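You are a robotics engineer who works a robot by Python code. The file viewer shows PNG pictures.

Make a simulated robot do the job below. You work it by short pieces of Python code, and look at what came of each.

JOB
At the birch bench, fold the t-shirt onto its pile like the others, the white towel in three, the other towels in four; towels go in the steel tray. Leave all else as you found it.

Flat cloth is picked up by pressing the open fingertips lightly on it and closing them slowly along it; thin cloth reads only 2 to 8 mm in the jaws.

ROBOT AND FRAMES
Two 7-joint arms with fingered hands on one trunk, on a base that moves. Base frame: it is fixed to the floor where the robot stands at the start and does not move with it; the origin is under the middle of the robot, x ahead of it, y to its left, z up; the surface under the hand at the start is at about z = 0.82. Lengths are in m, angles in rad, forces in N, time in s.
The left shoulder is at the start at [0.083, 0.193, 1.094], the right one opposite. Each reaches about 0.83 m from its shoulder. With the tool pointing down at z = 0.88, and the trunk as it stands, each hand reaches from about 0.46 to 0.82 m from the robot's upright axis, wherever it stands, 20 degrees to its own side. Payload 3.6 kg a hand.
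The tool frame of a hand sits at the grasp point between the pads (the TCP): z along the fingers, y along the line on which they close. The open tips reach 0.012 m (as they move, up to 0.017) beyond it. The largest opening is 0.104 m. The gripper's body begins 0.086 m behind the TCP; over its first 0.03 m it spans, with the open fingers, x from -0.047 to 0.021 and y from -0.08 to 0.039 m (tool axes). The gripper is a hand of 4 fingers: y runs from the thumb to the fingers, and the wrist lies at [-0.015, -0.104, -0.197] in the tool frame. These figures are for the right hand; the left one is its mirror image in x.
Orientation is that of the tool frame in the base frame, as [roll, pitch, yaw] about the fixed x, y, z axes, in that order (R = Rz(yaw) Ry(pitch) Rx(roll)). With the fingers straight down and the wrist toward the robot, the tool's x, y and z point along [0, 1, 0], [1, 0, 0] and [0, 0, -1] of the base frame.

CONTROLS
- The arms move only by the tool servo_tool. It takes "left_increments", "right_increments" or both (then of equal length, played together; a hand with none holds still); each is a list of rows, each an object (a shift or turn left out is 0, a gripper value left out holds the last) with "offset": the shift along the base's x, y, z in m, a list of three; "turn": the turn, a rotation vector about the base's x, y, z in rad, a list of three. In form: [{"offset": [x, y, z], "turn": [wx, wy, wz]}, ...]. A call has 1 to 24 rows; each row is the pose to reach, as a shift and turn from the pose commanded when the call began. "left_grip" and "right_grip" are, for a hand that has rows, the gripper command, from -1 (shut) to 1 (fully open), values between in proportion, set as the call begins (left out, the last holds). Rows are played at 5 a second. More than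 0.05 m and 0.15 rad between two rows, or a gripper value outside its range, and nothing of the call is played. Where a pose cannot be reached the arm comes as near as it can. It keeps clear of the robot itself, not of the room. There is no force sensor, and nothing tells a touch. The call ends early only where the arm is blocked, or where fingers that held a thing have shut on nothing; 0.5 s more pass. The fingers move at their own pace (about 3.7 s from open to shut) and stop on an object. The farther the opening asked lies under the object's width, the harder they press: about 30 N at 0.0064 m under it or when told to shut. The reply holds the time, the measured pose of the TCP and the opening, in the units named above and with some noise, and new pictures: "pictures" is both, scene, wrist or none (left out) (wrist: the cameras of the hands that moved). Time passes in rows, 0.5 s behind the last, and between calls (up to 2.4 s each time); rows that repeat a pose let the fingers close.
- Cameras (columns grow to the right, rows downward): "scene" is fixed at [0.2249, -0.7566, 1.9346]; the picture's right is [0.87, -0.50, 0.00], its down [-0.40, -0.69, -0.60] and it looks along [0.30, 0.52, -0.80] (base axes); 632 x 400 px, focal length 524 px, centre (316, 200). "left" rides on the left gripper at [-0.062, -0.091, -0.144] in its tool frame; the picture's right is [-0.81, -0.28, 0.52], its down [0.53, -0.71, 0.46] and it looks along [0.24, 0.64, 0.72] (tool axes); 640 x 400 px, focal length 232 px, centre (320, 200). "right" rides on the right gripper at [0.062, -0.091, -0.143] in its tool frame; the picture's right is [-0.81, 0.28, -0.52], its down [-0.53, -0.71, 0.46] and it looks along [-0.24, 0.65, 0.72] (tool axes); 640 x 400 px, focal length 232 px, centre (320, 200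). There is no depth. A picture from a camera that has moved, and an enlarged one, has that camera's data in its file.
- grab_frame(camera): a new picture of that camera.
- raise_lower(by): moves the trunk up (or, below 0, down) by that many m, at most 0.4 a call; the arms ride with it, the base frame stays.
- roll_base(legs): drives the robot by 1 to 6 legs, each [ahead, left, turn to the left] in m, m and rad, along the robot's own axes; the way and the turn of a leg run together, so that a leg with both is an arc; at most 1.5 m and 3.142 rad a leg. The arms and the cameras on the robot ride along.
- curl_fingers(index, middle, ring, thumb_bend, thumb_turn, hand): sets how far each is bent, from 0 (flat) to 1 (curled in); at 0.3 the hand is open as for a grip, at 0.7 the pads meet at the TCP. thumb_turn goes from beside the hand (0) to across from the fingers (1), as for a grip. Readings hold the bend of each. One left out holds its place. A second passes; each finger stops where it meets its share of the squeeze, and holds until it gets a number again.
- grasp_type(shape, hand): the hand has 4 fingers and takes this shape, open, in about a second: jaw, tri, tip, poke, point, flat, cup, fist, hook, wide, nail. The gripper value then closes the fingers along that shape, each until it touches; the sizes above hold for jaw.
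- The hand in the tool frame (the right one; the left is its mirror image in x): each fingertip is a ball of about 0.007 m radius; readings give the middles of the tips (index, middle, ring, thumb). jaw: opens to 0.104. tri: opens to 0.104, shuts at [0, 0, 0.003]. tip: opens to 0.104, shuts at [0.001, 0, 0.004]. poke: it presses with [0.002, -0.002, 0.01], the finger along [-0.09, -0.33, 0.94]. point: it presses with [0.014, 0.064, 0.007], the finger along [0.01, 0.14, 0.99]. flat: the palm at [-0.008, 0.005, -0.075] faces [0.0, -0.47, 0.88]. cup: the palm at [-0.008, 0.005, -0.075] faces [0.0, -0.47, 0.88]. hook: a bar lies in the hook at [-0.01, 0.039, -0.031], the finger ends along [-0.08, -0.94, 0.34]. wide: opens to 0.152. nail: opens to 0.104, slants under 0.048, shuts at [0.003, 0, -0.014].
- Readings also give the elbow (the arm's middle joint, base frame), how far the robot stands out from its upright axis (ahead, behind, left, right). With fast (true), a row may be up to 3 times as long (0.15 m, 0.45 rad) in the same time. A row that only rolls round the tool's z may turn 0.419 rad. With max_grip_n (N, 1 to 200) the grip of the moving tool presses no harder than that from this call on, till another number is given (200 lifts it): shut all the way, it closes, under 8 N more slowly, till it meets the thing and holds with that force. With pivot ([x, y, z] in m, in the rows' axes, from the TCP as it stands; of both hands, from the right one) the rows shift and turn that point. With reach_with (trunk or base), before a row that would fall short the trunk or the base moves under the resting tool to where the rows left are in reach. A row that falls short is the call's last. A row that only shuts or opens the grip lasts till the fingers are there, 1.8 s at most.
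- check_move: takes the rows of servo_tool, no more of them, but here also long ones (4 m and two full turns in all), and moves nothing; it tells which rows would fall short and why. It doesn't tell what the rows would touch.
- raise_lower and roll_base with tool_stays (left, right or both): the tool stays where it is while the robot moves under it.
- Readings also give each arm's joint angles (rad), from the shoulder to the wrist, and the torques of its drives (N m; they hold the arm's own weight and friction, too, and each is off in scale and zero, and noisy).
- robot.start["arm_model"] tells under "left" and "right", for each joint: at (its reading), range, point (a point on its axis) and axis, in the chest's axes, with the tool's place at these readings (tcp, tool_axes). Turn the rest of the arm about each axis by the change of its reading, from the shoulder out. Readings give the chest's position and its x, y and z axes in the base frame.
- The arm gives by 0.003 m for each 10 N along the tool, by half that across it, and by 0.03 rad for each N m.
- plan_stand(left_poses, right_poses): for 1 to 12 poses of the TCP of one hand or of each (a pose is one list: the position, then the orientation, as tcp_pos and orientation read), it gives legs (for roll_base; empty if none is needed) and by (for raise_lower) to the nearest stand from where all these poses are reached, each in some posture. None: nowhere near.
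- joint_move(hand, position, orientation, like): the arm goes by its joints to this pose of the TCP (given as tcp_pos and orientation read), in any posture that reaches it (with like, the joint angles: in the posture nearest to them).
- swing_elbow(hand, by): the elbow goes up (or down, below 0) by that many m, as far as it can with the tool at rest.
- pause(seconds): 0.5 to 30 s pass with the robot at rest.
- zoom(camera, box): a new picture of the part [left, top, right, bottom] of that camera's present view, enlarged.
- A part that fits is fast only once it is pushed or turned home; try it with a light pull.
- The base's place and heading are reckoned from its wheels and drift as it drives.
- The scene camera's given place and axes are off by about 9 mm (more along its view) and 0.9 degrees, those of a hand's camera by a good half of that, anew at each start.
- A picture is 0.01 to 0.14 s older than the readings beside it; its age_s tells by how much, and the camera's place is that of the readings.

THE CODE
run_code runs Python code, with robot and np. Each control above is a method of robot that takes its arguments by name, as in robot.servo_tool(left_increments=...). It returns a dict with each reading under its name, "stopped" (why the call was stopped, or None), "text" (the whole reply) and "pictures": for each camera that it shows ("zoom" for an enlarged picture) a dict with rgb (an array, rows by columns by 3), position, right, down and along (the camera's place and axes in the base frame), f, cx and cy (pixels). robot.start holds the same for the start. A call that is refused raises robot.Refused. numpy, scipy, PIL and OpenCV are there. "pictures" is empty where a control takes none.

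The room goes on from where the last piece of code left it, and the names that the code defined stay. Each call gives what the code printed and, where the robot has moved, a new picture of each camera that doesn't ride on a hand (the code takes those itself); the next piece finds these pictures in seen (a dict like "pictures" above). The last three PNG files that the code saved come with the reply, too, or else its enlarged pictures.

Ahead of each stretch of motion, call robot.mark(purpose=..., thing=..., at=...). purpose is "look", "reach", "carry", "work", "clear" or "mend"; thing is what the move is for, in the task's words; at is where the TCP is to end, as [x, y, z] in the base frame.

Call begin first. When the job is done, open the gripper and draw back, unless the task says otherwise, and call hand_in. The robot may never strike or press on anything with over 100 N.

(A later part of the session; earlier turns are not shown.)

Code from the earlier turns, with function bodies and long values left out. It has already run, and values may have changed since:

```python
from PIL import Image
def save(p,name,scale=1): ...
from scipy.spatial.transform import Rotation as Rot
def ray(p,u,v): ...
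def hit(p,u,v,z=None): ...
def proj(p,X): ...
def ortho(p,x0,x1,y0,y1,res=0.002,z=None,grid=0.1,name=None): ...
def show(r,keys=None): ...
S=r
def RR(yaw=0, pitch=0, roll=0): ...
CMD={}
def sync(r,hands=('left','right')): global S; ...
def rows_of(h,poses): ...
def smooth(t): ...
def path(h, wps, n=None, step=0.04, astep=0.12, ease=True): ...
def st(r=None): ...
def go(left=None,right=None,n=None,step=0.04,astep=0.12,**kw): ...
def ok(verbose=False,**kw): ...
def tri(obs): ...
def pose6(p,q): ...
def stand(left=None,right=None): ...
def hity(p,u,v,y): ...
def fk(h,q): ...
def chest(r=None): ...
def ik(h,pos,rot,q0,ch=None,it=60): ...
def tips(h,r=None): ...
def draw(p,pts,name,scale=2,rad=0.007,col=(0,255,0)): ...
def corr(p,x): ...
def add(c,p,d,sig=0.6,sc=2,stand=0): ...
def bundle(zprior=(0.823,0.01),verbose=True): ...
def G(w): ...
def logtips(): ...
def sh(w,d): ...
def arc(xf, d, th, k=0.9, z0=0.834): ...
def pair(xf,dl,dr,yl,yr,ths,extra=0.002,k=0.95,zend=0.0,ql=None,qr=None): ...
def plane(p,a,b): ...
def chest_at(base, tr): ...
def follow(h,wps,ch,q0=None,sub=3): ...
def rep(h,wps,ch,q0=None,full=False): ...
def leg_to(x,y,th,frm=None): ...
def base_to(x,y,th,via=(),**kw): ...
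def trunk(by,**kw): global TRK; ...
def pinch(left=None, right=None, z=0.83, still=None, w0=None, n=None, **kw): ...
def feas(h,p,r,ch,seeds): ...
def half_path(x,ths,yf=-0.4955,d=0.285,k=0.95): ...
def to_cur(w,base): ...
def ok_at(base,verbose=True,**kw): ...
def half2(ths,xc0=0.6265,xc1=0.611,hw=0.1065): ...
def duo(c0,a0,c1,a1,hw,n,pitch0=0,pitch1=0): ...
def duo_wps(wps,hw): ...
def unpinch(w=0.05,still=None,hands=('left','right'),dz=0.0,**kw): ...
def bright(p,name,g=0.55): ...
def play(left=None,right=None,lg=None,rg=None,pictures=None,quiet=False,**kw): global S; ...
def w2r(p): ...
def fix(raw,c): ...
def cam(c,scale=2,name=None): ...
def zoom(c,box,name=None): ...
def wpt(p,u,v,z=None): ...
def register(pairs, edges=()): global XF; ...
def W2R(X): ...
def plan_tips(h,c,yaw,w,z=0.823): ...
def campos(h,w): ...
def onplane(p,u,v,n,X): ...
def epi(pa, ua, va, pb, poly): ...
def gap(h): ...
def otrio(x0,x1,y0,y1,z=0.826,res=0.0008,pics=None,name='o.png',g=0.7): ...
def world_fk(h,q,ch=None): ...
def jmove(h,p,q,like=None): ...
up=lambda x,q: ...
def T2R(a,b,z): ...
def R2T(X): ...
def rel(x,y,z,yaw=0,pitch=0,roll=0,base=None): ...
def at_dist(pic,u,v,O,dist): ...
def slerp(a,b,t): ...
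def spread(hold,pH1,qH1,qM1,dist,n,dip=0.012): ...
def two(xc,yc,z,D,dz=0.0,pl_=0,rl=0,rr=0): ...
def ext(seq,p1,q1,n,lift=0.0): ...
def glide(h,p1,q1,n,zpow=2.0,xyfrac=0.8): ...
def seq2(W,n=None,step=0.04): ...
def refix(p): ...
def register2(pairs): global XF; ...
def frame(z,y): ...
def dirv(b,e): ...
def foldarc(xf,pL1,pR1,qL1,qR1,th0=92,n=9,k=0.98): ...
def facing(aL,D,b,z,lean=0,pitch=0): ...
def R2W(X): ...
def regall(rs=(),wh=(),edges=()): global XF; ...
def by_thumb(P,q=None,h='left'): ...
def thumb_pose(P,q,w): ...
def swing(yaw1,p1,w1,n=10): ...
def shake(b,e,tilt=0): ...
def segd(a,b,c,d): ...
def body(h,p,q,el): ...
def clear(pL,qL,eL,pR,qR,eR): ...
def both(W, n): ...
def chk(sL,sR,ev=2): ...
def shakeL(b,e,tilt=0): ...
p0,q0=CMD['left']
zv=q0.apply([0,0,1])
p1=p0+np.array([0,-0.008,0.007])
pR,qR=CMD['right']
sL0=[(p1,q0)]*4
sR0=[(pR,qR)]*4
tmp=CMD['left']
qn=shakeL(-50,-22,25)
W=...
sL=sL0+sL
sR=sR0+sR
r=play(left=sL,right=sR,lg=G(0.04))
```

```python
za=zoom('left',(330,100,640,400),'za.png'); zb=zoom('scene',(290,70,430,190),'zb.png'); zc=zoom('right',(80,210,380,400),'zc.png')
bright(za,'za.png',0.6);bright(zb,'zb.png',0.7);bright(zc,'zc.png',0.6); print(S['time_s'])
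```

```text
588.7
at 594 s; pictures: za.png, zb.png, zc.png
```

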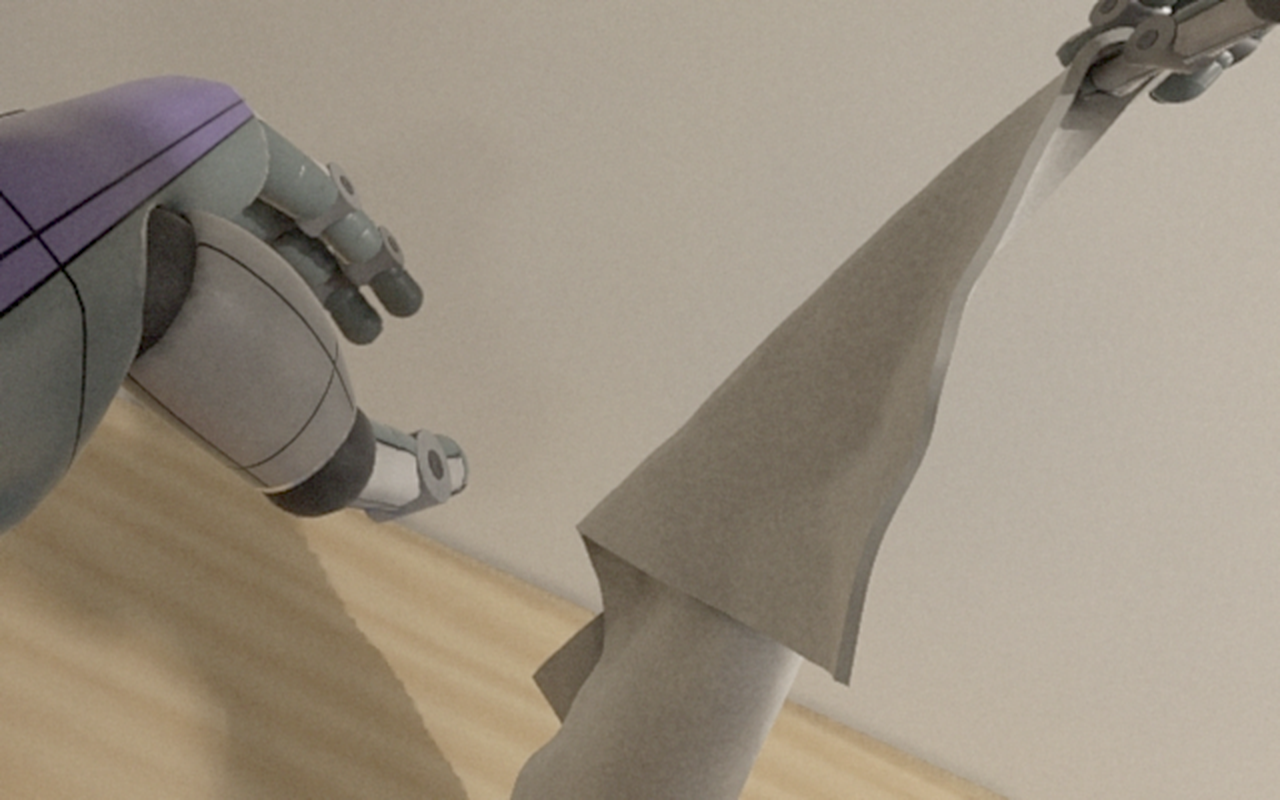

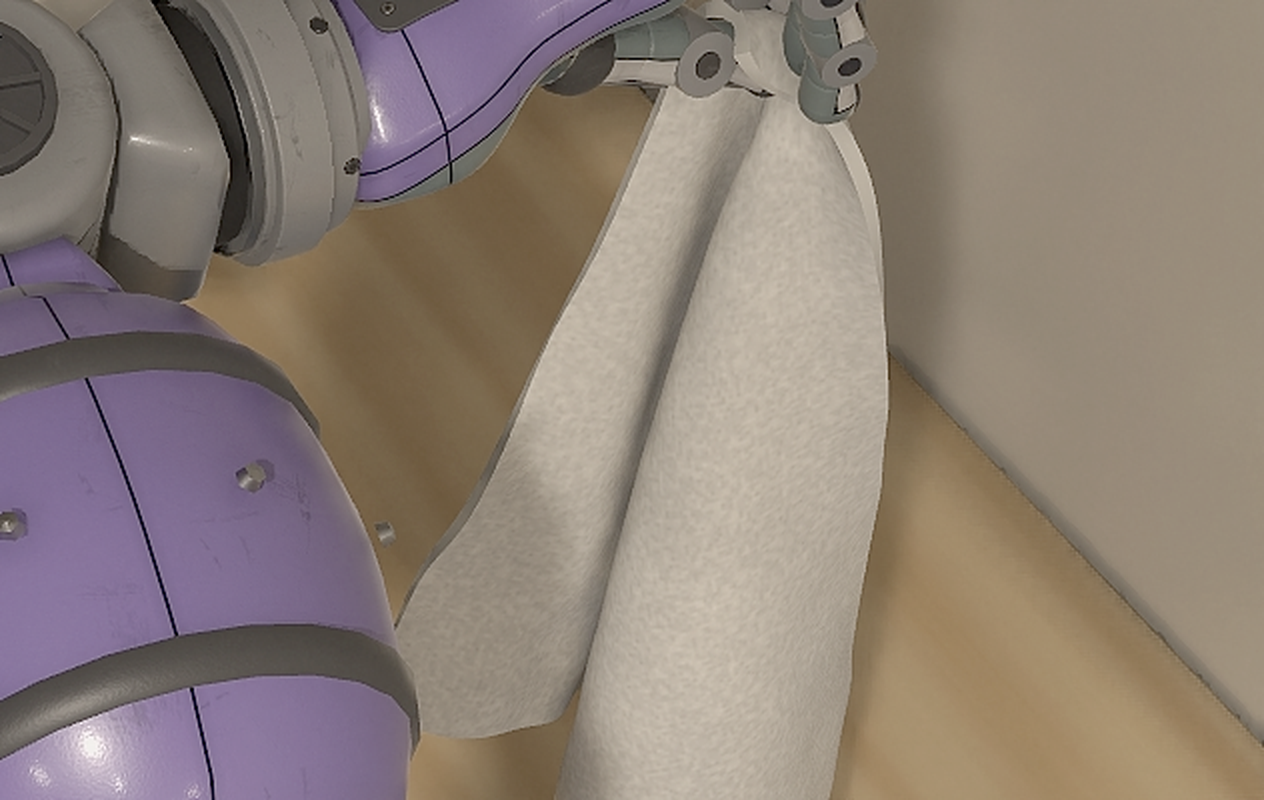

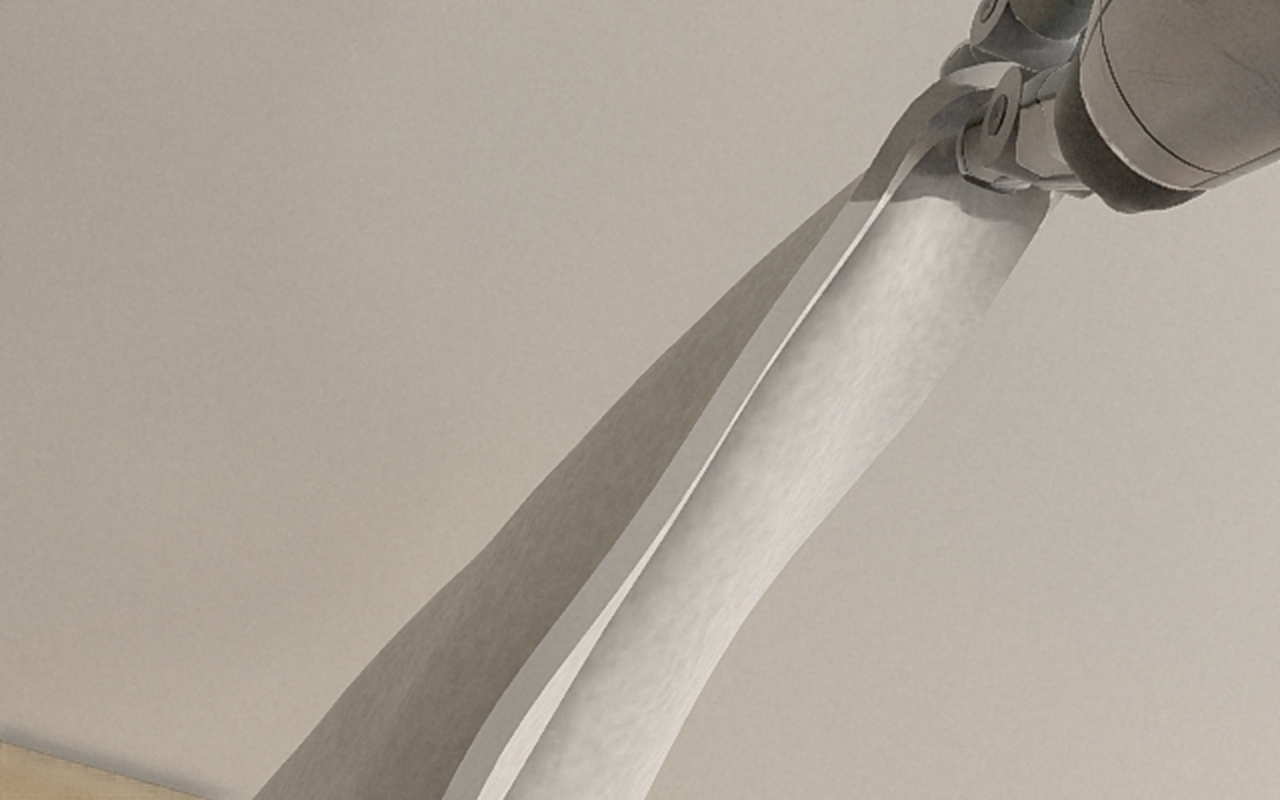

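```python
pb=[(660,90),(620,190),(555,330),(510,425),(470,505),(415,585),(395,625),(365,690)]
for u,v in [(1040,140),(1005,215),(960,300),(938,385),(915,465),(880,535),(858,600),(843,682)]:
    print('delta',(u,v),epi(za,u,v,zb,pb))
pb2=[(370,715),(420,733),(460,739),(510,730),(557,720),(580,680)]
for u,v in [(800,655),(750,628),(700,600),(650,574),(582,530)]:
    print('bottom',(u,v),epi(za,u,v,zb,pb2))
print(CMD['right'][0])
```

```text
delta (1040, 140) (array([ 0.6532, -0.2714,  1.3485]), 0.7)
delta (1005, 215) (array([ 0.6444, -0.2687,  1.3187]), 0.6)
delta (960, 300) (array([ 0.6352, -0.2645,  1.2847]), 0.8)
delta (938, 385) (array([ 0.6218, -0.2637,  1.2548]), 0.4)
delta (915, 465) (array([ 0.6092, -0.2615,  1.2278]), 0.6)
delta (880, 535) (array([ 0.5998, -0.2563,  1.2031]), 0.8)
delta (858, 600) (array([ 0.5914, -0.2548,  1.1823]), 0.2)
delta (843, 682) (array([ 0.5798, -0.2551,  1.1596]), 30.8)
bottom (800, 655) (array([ 0.6096, -0.2693,  1.143 ]), 0.4)
bottom (750, 628) (array([ 0.6327, -0.268 ,  1.1309]), 0.1)
bottom (700, 600) (array([ 0.6563, -0.2619,  1.1196]), 0.7)
bottom (650, 574) (array([ 0.6747, -0.2477,  1.1111]), 12.8)
bottom (582, 530) (array([ 0.7033, -0.2223,  1.103 ]), 87.6)
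[ 0.67 -0.29  1.39]
at 594 s; pictures: none, as the robot has not moved
```

```python
E1=np.array([0.583,-0.254,1.158]); ud=np.array([0.38,-0.05,0.92]); vd=dirv(-20,-25)
Gp=E1+0.018*ud+0.017*vd; print(Gp)
qg=shakeL(-30,-22,0); zv=qg.apply([0,0,1])
W=[((0.545,-0.16,1.205),slerp(CMD['left'][1],qg,0.6)),(Gp-0.075*zv,qg),(Gp-0.05*zv,qg)]
sL=path('left',W,n=8); chk(sL+[(Gp,qg)],[CMD['right']]*9,1)
za0=za
```

```text
[ 0.60431806 -0.26016958  1.16737549]
0 [ 0.576 -0.102  1.201] [ 0.67 -0.29  1.39] d 0.282 err 0.000 0.000 0.155 cam cam [ 0.2 -1.2  2.2] [ 0.5 -1.4  1.3]
1 [ 0.566 -0.12   1.202] [ 0.67 -0.29  1.39] d 0.274 err 0.012 0.000 0.141 cam cam [ 0.2 -1.4  2.3] [ 0.5 -1.4  1.3]
2 [ 0.557 -0.137  1.203] [ 0.67 -0.29  1.39] d 0.266 err 0.018 0.000 0.123 cam fore [ 0.2 -1.6  2.5] [ 0.5 -1.4  1.3]
3 [ 0.548 -0.155  1.205] [ 0.67 -0.29  1.39] d 0.260 err 0.019 0.000 0.105 cam fore [ 0.2 -1.8  2.6] [ 0.5 -1.4  1.3]
4 [ 0.545 -0.176  1.203] [ 0.67 -0.29  1.39] d 0.252 err 0.014 0.000 0.086 cam fore [ 0.2 -2.   2.6] [ 0.5 -1.4  1.3]
5 [ 0.544 -0.199  1.199] [ 0.67 -0.29  1.39] d 0.246 err 0.008 0.000 0.07 cam fore [ 0.4 -2.   3. ] [ 0.5 -1.4  1.3]
6 [ 0.544 -0.222  1.196] [ 0.67 -0.29  1.39] d 0.241 err 0.028 0.000 0.055 cam fore [ 0.4 -2.   3. ] [ 0.5 -1.4  1.3]
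7 [ 0.564 -0.237  1.186] [ 0.67 -0.29  1.39] d 0.236 err 0.026 0.000 0.053 cam fore [ 0.4 -2.   3. ] [ 0.5 -1.4  1.3]
8 [ 0.604 -0.26   1.167] [ 0.67 -0.29  1.39] d 0.234 err 0.013 0.000 0.066 cam fore [ 0.3 -2.   3. ] [ 0.5 -1.4  1.3]
left hand would fall short: row 2, 3, 4, 5, 6, 7 (row 2: joint 4 at its end (1 is at the shoulder); short by 0.019 m and 0.087 rad; another posture of the arm reaches the last pose; with reach_with the robot looks for a place from which the rows are in reach)
ok False
at 597 s; pictures: scene
```

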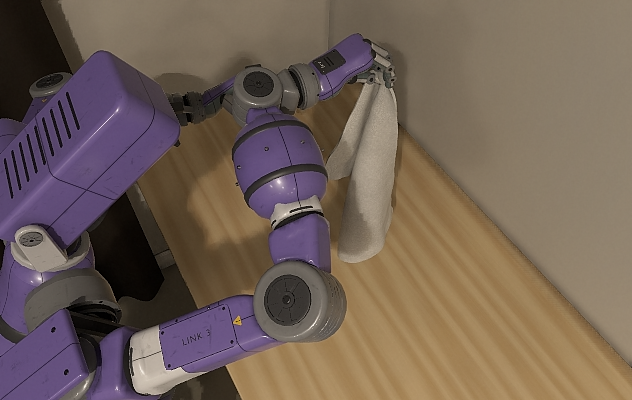

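```python
pR,qR=CMD['right']
for dx,dy,dyaw in((0,0,0),(0.05,0,0),(0.05,0.04,-15),(0.08,0.05,-15),(0.06,0.03,-25)):
    Rz=Rot.from_euler('z',dyaw,degrees=True); pR1=pR+[dx,dy,0]; g=pR1+Rz.apply(Gp-pR)
    for db,e,tl in((-10,-22,0),(-20,-22,15),(-20,-10,15)):
        q=shakeL(-20+dyaw+db,e,tl); z_=q.apply([0,0,1])
        sL=path('left',[(g-0.07*z_,q),(g,q)],n=10); sR=path('right',[(pR1,Rz*qR)],n=6); sR+= [sR[-1]]*4
        o=follow('left',sL,chest(),None); oR=follow('right',sR,chest(),None)
        print(dx,dy,dyaw,'|',db,e,tl,ok(False,left=sL,right=sR),'err %.3f'%max(x[0] for x in o),np.round(o[-1][1][3:],2),'maxj4 %.2f'%max(x[1][3] for x in o),'Rj6 %.2f'%oR[-1][1][5],clear(g,q,o[-1][2],pR1,Rz*qR,oR[-1][2])[0])
```

```text
0 0 0 | -10 -22 0 False err 0.005 [ 2.09 -0.6  -1.83  1.98] maxj4 2.51 Rj6 -1.44 (np.float64(0.066), 'cam', 'fore')
0 0 0 | -20 -22 15 False err 0.002 [ 2.21 -0.19 -1.7   2.24] maxj4 2.51 Rj6 -1.44 (np.float64(0.091), 'cam', 'fore')
0 0 0 | -20 -10 15 False err 0.004 [ 2.2  -0.46 -1.53  2.38] maxj4 2.51 Rj6 -1.44 (np.float64(0.12), 'cam', 'fore')
0.05 0 0 | -10 -22 0 True err 0.000 [ 1.93 -0.25 -1.84  2.34] maxj4 2.47 Rj6 -1.30 (np.float64(0.066), 'cam', 'fore')
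0.05 0 0 | -20 -22 15 True err 0.000 [ 2.04 -0.18 -1.53  2.19] maxj4 2.46 Rj6 -1.30 (np.float64(0.089), 'cam', 'fore')
0.05 0 0 | -20 -10 15 True err 0.000 [ 2.03 -0.45 -1.34  2.3 ] maxj4 2.46 Rj6 -1.30 (np.float64(0.118), 'cam', 'fore')
0.05 0.04 -15 | -10 -22 0 True err 0.000 [ 2.09  0.11 -1.49  2.29] maxj4 2.45 Rj6 -1.56 (np.float64(0.067), 'cam', 'fore')
0.05 0.04 -15 | -20 -22 15 True err 0.000 [ 2.09  0.16 -1.08  2.07] maxj4 2.42 Rj6 -1.56 (np.float64(0.092), 'cam', 'fore')
0.05 0.04 -15 | -20 -10 15 True err 0.000 [ 2.08 -0.11 -0.89  2.25] maxj4 2.42 Rj6 -1.56 (np.float64(0.122), 'cam', 'fore')
0.08 0.05 -15 | -10 -22 0 True err 0.000 [ 1.99  0.13 -1.39  2.26] maxj4 2.43 Rj6 -1.45 (np.float64(0.067), 'cam', 'fore')
0.08 0.05 -15 | -20 -22 15 True err 0.000 [ 1.98  0.2  -0.99  2.04] maxj4 2.40 Rj6 -1.45 (np.float64(0.091), 'cam', 'fore')
0.08 0.05 -15 | -20 -10 15 True err 0.000 [ 1.97 -0.06 -0.79  2.22] maxj4 2.40 Rj6 -1.45 (np.float64(0.121), 'cam', 'fore')
0.06 0.03 -25 | -10 -22 0 True err 0.000 [ 2.01  0.29 -1.22  2.18] maxj4 2.42 Rj6 -1.62 (np.float64(0.067), 'cam', 'fore')
0.06 0.03 -25 | -20 -22 15 True err 0.000 [ 1.95  0.4  -0.79  1.91] maxj4 2.39 Rj6 -1.62 (np.float64(0.092), 'cam', 'fore')
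0.06 0.03 -25 | -20 -10 15 True err 0.000 [ 1.93  0.13 -0.59  2.13] maxj4 2.40 Rj6 -1.62 (np.float64(0.122), 'cam', 'fore')
at 601 s; pictures: scene
```

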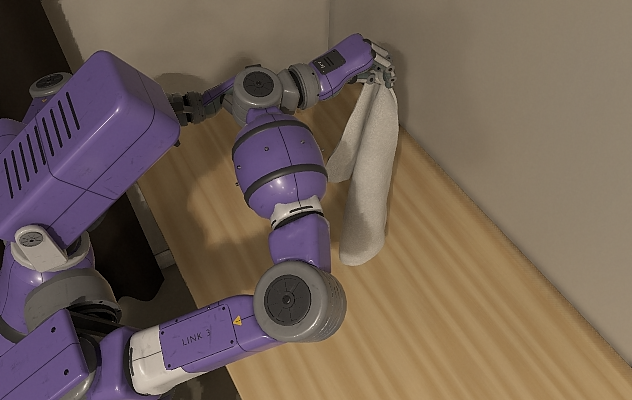

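```python
Rz=Rot.from_euler('z',-15,degrees=True); pR1=pR+[0.07,0.05,0]; g=pR1+Rz.apply(Gp-pR)
qg=shakeL(-45,-22,0); zv=qg.apply([0,0,1]); print(g)
sR=path('right',[(pR1,Rz*qR)],n=8); sL=path('left',[(g-0.065*zv,qg)],n=8)
print(ok(True,left=sL,right=sR))
robot.mark(purpose='reach',thing='white towel',at=[float(x) for x in g])
r=play(left=sL,right=sR,lg=G(0.036))
za=zoom('left',(220,100,540,330),'za.png'); zb=zoom('scene',(290,40,450,180),'zb.png'); zc=zoom('right',(0,180,360,400),'zc.png')
bright(za,'za.png',0.6);bright(zb,'zb.png',0.7);bright(zc,'zc.png',0.6)
```

```text
[ 0.6842768  -0.19418629  1.16737549]
True
left [0.6428, -0.1513, 1.1915] err mm [ 1.1  0.3 -0.2] ang 0.007 w 0.0357 elbow [0.364, 0.143, 1.098]
right [0.74, -0.24, 1.39] err mm [-0.  0.  0.] ang 0.005 w 0.0 elbow [0.376, -0.399, 1.361]
t 602.9 base [0.0581, -0.204, -0.093] chest [0.0926, -0.2103, 1.2336]
at 605 s; pictures: scene, za.png, zb.png, zc.png
```

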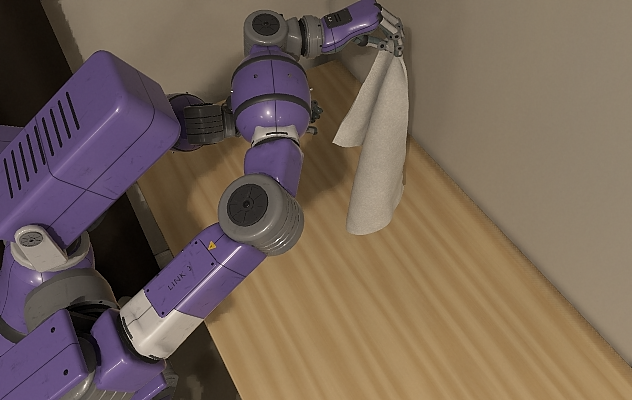

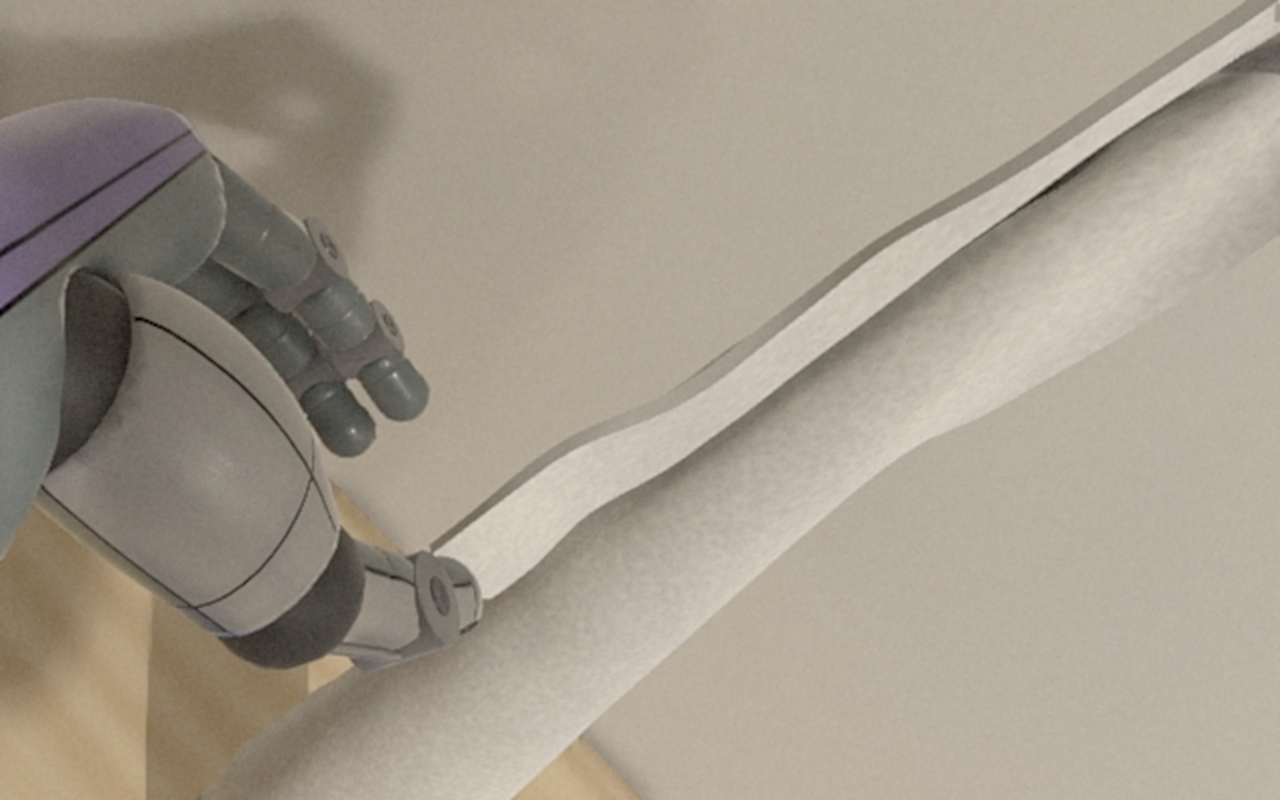

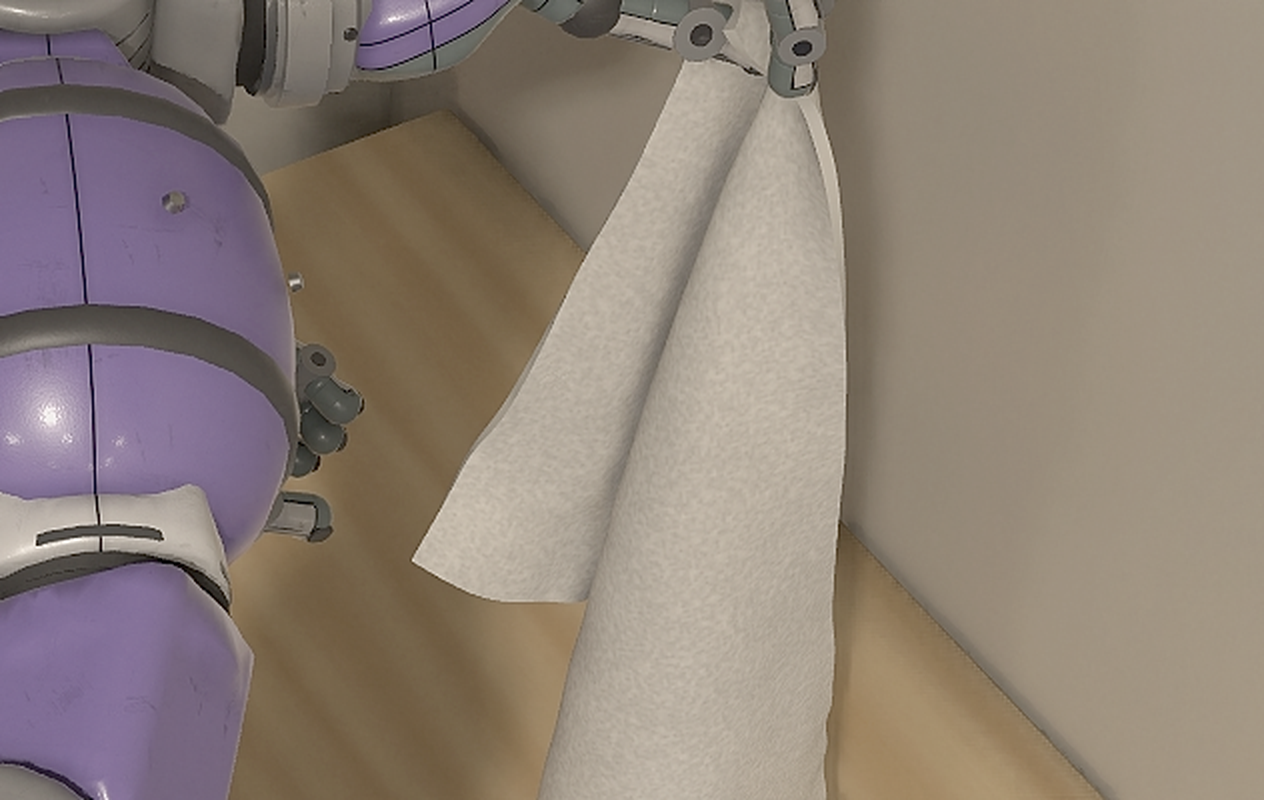

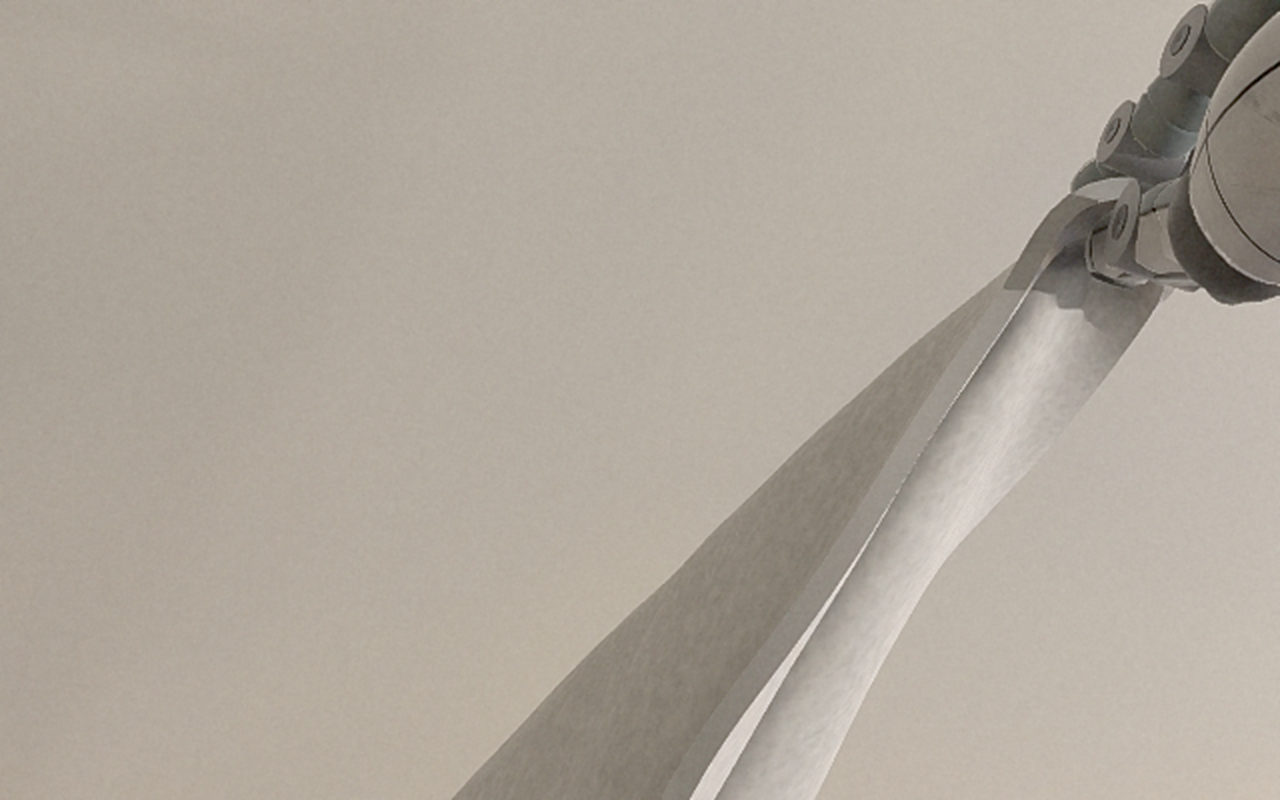

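```python
za=zoom('left',(220,100,540,330),'za.png'); zb2=zoom('scene',(290,40,450,180),'zb.png'); bright(za,'za.png',0.6);bright(zb2,'zb.png',0.7)
print(np.abs(zb2['rgb'].astype(int)-zb['rgb']).mean()); zb=zb2
T=lambda X: qg.inv().apply(X-g).round(4)
pb=[(683,62),(640,160),(590,250),(545,340),(510,395),(468,455),(440,510),(413,560)]
for u,v in [(880,247),(740,352),(660,402),(570,442),(500,497),(440,543)]:
    X,d=epi(za,u,v,zb,pb); print(X,d,T(X))
# corner: scene ray against the edge line in the left picture
X,d=epi(zb,413,560,za,[(570,442),(500,497),(440,543),(400,575)]); print('corner',X,d,T(X),proj(za,X)[0]*2)
print('expected corner',pR1+Rz.apply(E1-pR))
```

```text
2.507278481012658
[ 0.7175 -0.2021  1.2852] 0.2 [-0.1201  0.0179 -0.0172]
[ 0.7058 -0.1958  1.2463] 0.6 [-0.0793  0.0141 -0.0144]
[ 0.6992 -0.1901  1.2242] 0.2 [-0.0556  0.0134 -0.0142]
[ 0.6954 -0.1809  1.1997] 0.4 [-0.0294  0.0173 -0.0135]
[ 0.6865 -0.1771  1.1768] 0.3 [-0.0048  0.0137 -0.0133]
[ 0.6802 -0.1737  1.1557] 0.4 [ 0.0173  0.0116 -0.0117]
corner [ 0.6749 -0.1716  1.1417] 0.4 [ 0.0323  0.0093 -0.0113] [400.52707688 574.93987955]
expected corner [ 0.66528194 -0.18270941  1.158     ]
at 608 s; pictures: za.png, zb.png
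```

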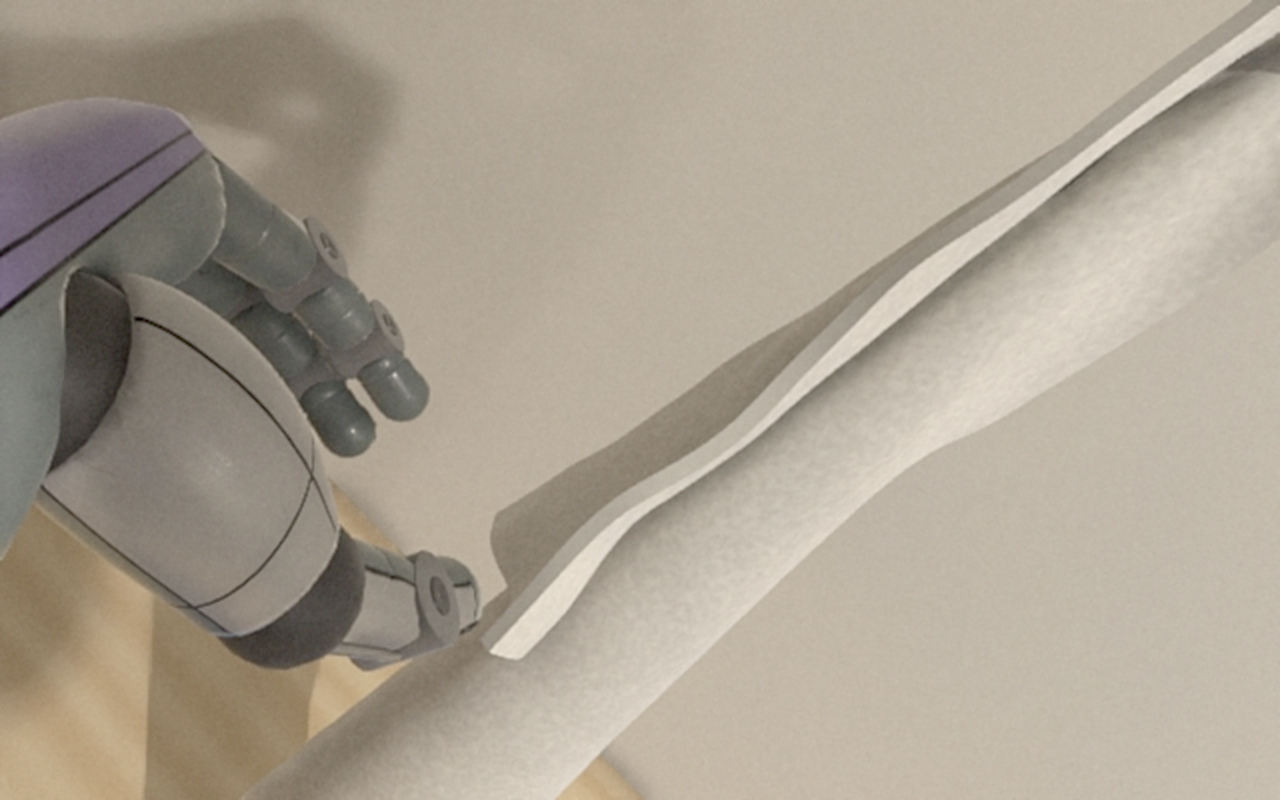

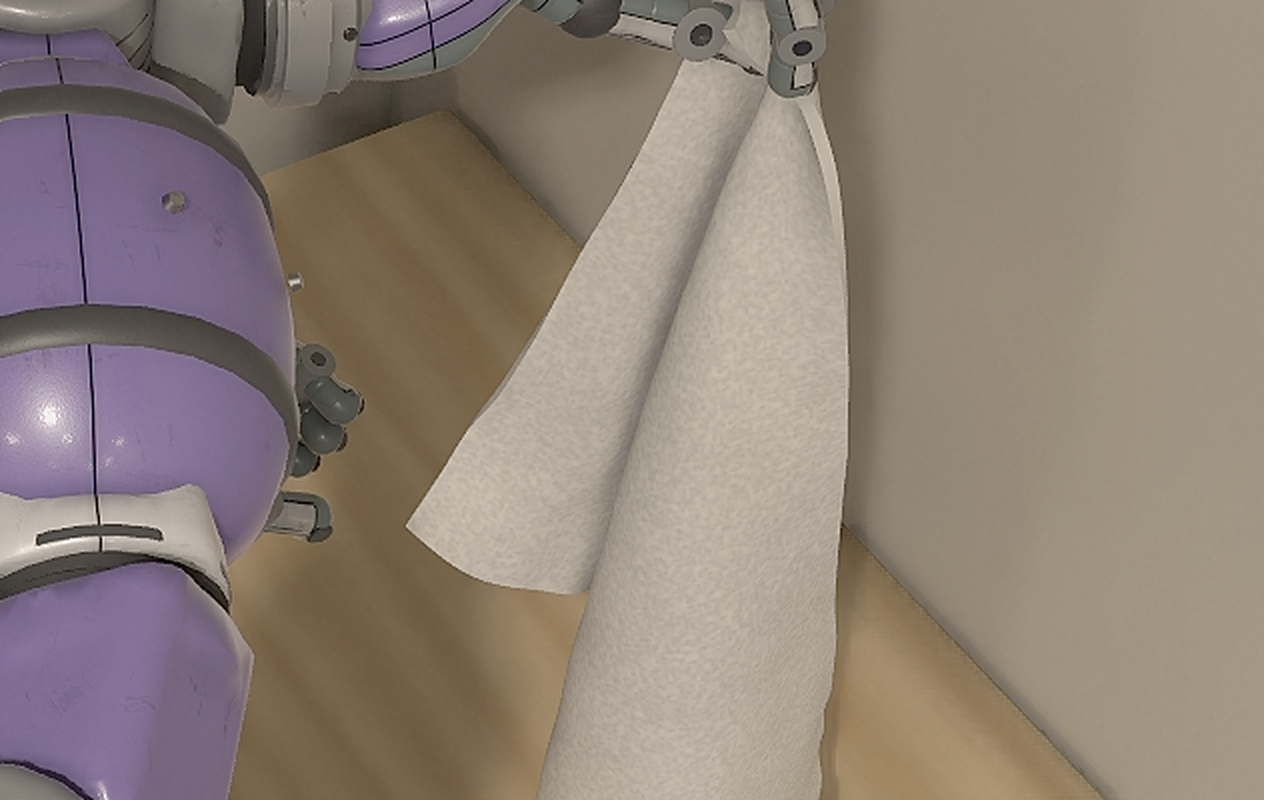

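```python
A=[];B=[]
for i in range(4):
    A.append(zoom('left',(300,200,428,300))); B.append(zoom('scene',(315,115,375,160)))
im=np.concatenate([np.concatenate([a['rgb'][:,:632] for a in A[:2]],1),np.concatenate([a['rgb'][:,:632] for a in A[2:]],1)],0); Image.fromarray(im.astype(np.uint8)).save('za.png')
im=np.concatenate([np.concatenate([a['rgb'] for a in B[:2]],1),np.concatenate([a['rgb'] for a in B[2:]],1)],0); Image.fromarray(im.astype(np.uint8)).save('zb.png')
```

```text
at 613 s; pictures: za.png, zb.png
```

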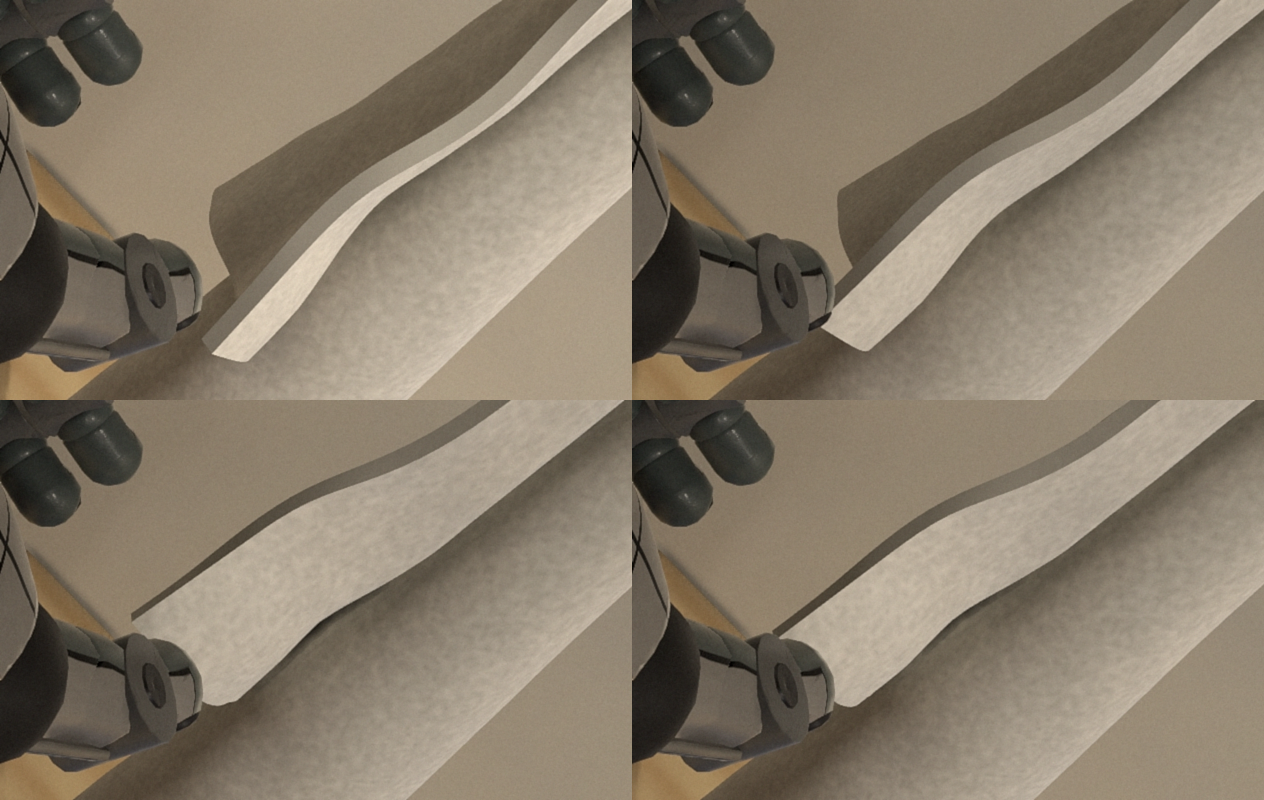

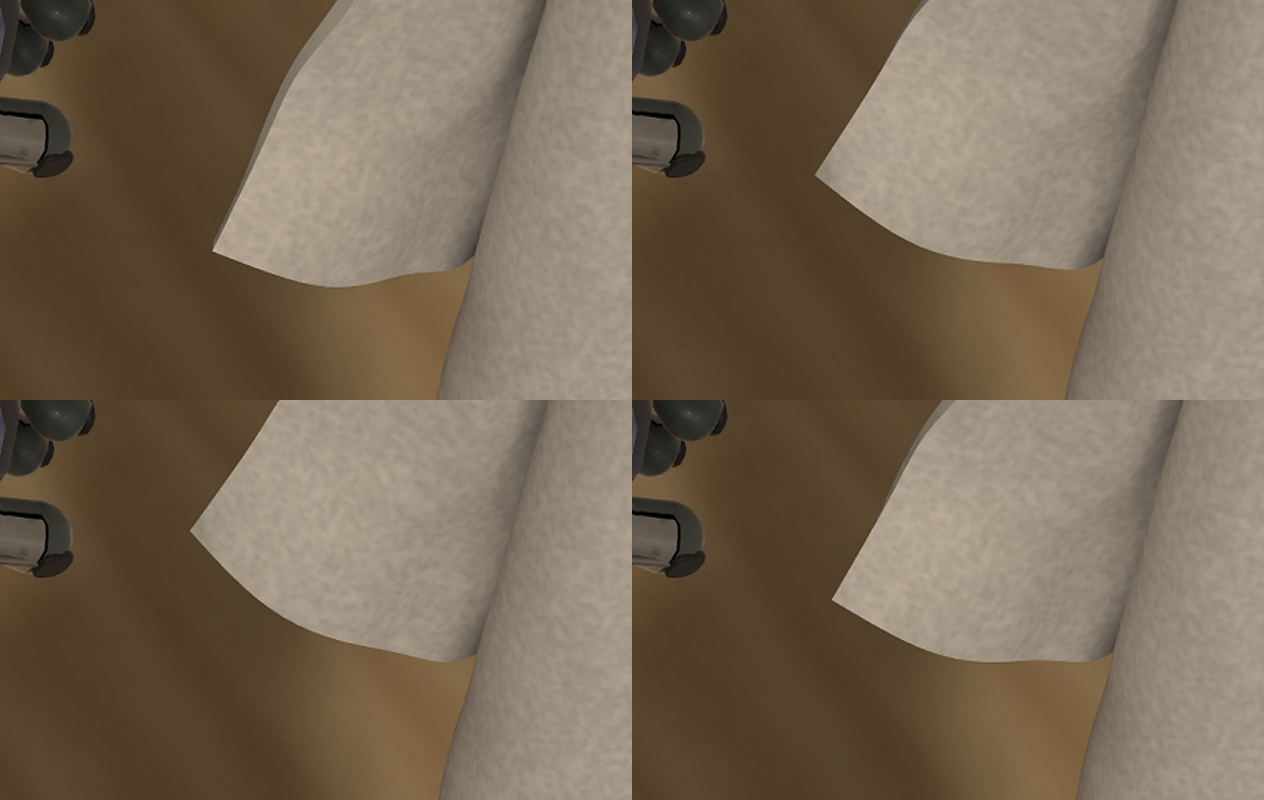

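```python
X1=tri([(A[0],207,348),(B[0],213,250)]);X2=tri([(A[2],132,217),(B[2],191,130)]);X3=tri([(A[1],183,323),(B[3],201,199)]);X4=tri([(A[3],140,236),(B[1],184,175)])
for X in(X1,X2,X3,X4): print(X,T(X[0]))
```

```text
(array([ 0.6588, -0.1981,  1.1578]), [array([ 1.2, -3.5]), array([-1.4,  3.2])]) [ 0.0146 -0.0208 -0.0106]
(array([ 0.675 , -0.1669,  1.1596]), [array([ 2.8, -8.8]), array([-2.7,  8.9])]) [ 0.0169  0.0127 -0.0211]
(array([ 0.6603, -0.189 ,  1.1615]), [array([  6.6, -18. ]), array([-6.9, 16.7])]) [ 0.0132 -0.0133 -0.0169]
(array([ 0.6703, -0.1724,  1.1567]), [array([-1.7,  5.2]), array([ 1.6, -5.2])]) [ 0.0194  0.0055 -0.0194]
at 613 s; pictures: none, as the robot has not moved
```

```python
g2=g+qg.apply([-0.001,-0.004,0.0])
sL=path('left',[(g2-0.04*zv,qg),(g2,qg)],n=5); print(ok(True,left=sL))
r=play(left=sL,lg=G(0.05))
r=play(left=[(g2,qg)]*9,lg=-1,max_grip_n=15)
print(gap('left'),gap('right'),r['left_joint angles'])
za=zoom('left',(240,150,440,310),'za.png'); zb=zoom('scene',(290,80,400,170),'zb.png'); bright(za,'za.png',0.6);bright(zb,'zb.png',0.7)
```

```text
True
left [0.682, -0.1969, 1.1687] err mm [0.3 0.4 0.4] ang 0.003 w 0.0475 elbow [0.383, 0.099, 1.089]
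right [0.7396, -0.2396, 1.3902] err mm [-0.4  0.4  0.2] ang 0.005 w 0.0 elbow [0.376, -0.4, 1.361]
t 615.7 base [0.0581, -0.204, -0.093] chest [0.0922, -0.2101, 1.2338]
left [0.682, -0.1969, 1.1685] err mm [0.3 0.4 0.2] ang 0.003 w 0.0 elbow [0.383, 0.099, 1.089]
right [0.7398, -0.2397, 1.39] err mm [-0.2  0.3  0. ] ang 0.005 w 0.0 elbow [0.376, -0.4, 1.361]
t 620.2 base [0.0581, -0.204, -0.093] chest [0.0923, -0.2102, 1.2338]
[0.0157 0.0152 0.0145 0.0104] [0.0128 0.0134 0.009  0.0107] [1.382, 0.539, -0.853, 2.033, 0.124, -1.435, 2.281]
at 620 s; pictures: scene, za.png, zb.png
```

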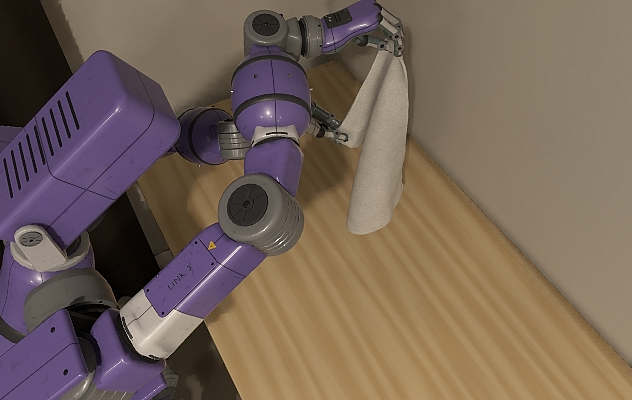

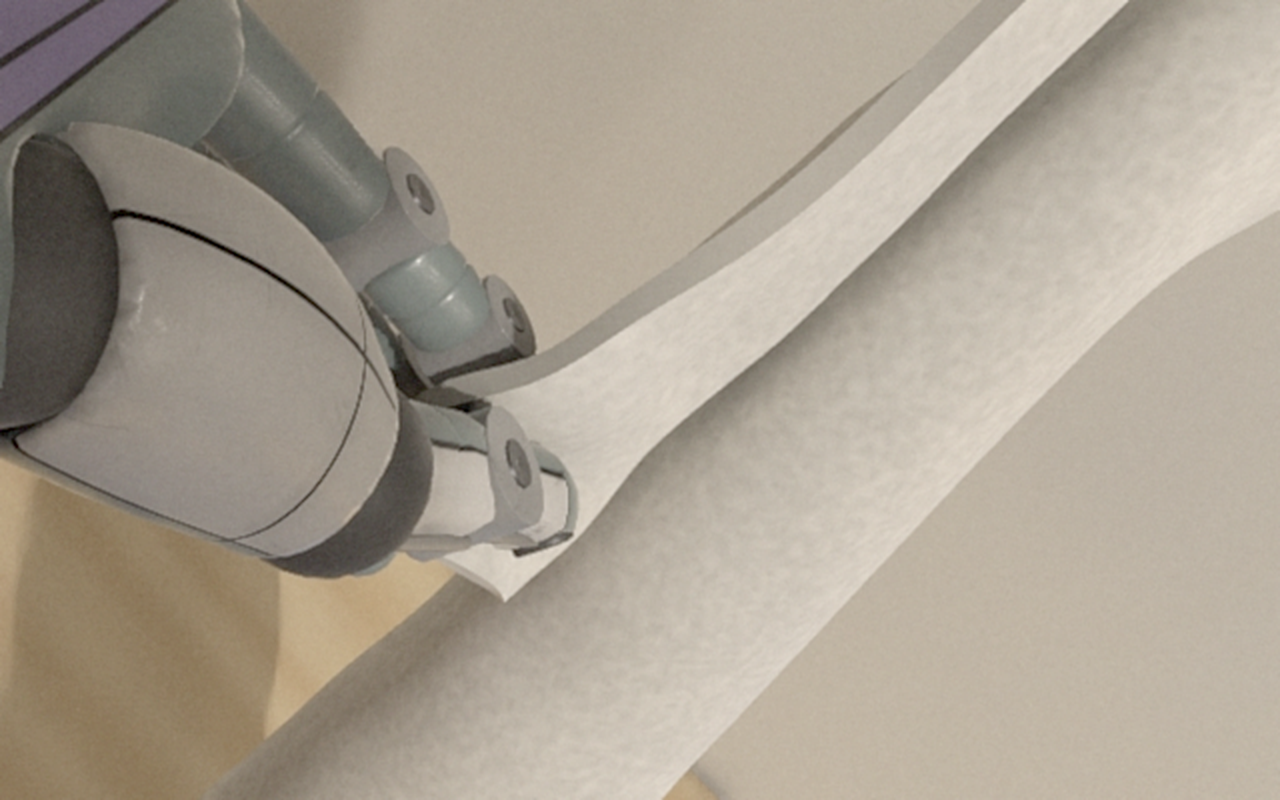

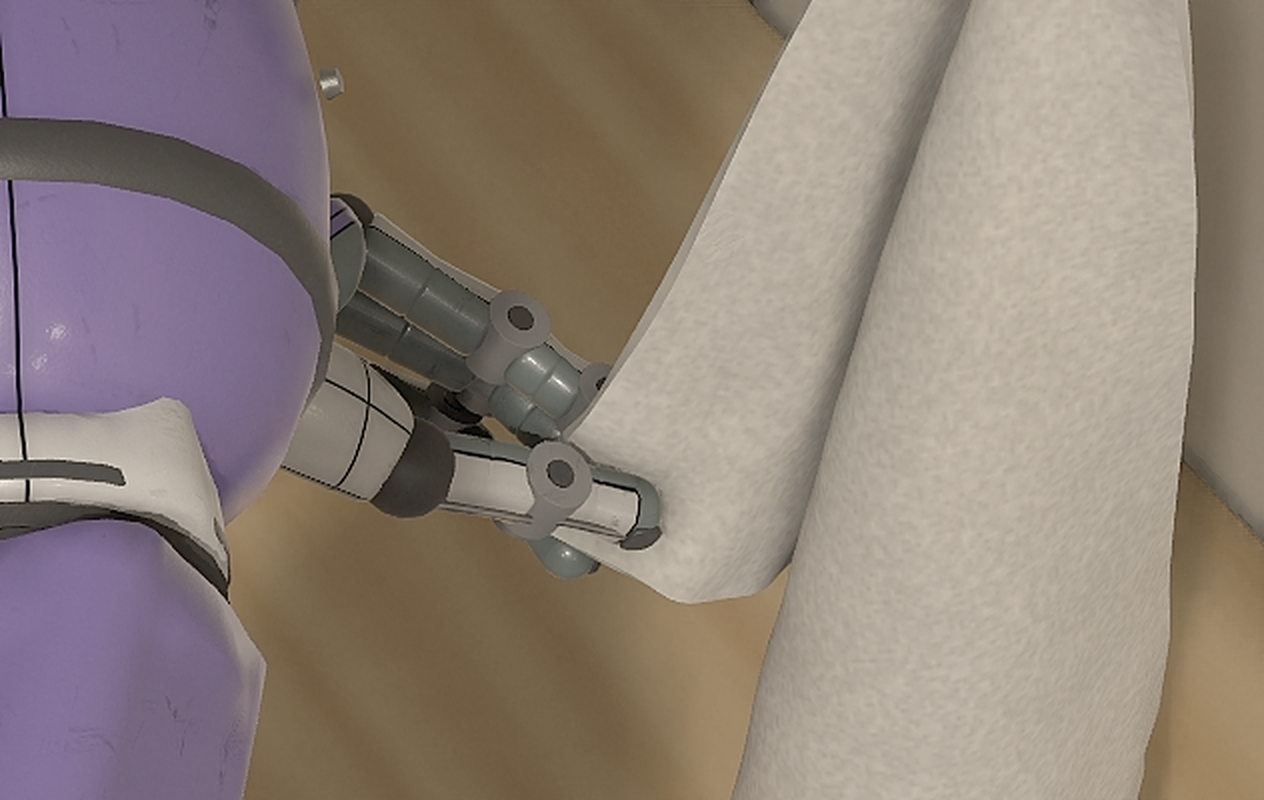

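```python
def pair(xr,yr,z,D,pitch=0,yin=0,dx=0.0,dz=0.0,roll=0):
    # side by side, in the robot's own axes; dx: left hand ahead of the right one
    d=np.sqrt(D*D-dx*dx-dz*dz)/2
    return rel(xr+dx/2,yr+d,z+dz/2,-yin,pitch,-roll),rel(xr-dx/2,yr-d,z-dz/2,yin,pitch,roll)
(pL1,qL1),(pR1,qR1)=pair(0.74,0.05,1.37,0.228,40,5)
o=spread('right',pR1,qR1,qL1,0.228,14,dip=0.012)
sL,sR=o['left'],o['right']; chk(sL,sR,2)
```

```text
1 [ 0.697 -0.168  1.182] [ 0.747 -0.254  1.387] d 0.227 err 0.000 0.000 0.067 cam fore [ 0.2 -1.4  2.1] [ 0.5 -1.4  1.3]
3 [ 0.715 -0.145  1.203] [ 0.754 -0.268  1.384] d 0.222 err 0.000 0.000 0.069 cam cam [ 0.3 -1.3  1.9] [ 0.5 -1.4  1.3]
5 [ 0.733 -0.126  1.229] [ 0.761 -0.281  1.381] d 0.219 err 0.000 0.000 0.056 cam cam [ 0.4 -1.2  1.7] [ 0.6 -1.3  1.2]
7 [ 0.751 -0.113  1.259] [ 0.768 -0.295  1.379] d 0.219 err 0.000 0.000 0.052 cam cam [ 0.5 -1.1  1.4] [ 0.6 -1.2  1.1]
9 [ 0.771 -0.105  1.293] [ 0.775 -0.309  1.376] d 0.220 err 0.000 0.000 0.057 cam cam [ 0.6 -1.1  1.1] [ 0.7 -1.1  1.1]
11 [ 0.79  -0.103  1.33 ] [ 0.782 -0.323  1.373] d 0.224 err 0.000 0.000 0.068 cam cam [ 0.7 -1.   0.9] [ 0.7 -1.   1. ]
13 [ 0.81  -0.109  1.37 ] [ 0.789 -0.336  1.37 ] d 0.228 err 0.000 0.000 0.083 cam cam [ 0.8 -1.   0.6] [ 0.8 -1.   0.9]
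ok True
at 620 s; pictures: scene
```

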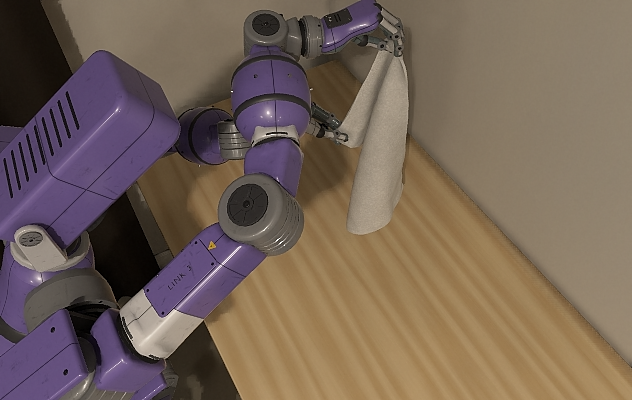

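```python
robot.mark(purpose='work',thing='white towel',at=[float(x) for x in sL[-1][0]])
r=play(left=sL,right=sR)
print(gap('left'),gap('right'))
ps=cam('scene',2,'s.png'); pl=cam('left',2,'l.png'); pr=cam('right',2,'r.png')
```

```text
left [0.81, -0.1098, 1.3704] err mm [-0.1 -0.4  0.4] ang 0.005 w 0.0 elbow [0.416, 0.084, 1.293]
right [0.7885, -0.337, 1.3701] err mm [-0.5 -0.6  0.1] ang 0.003 w 0.0 elbow [0.369, -0.506, 1.335]
t 623.5 base [0.058, -0.204, -0.093] chest [0.0921, -0.2104, 1.2341]
[0.0143 0.0151 0.0133 0.0092] [0.0128 0.0126 0.009  0.0092]
at 625 s; pictures: scene, s.png, l.png, r.png
```

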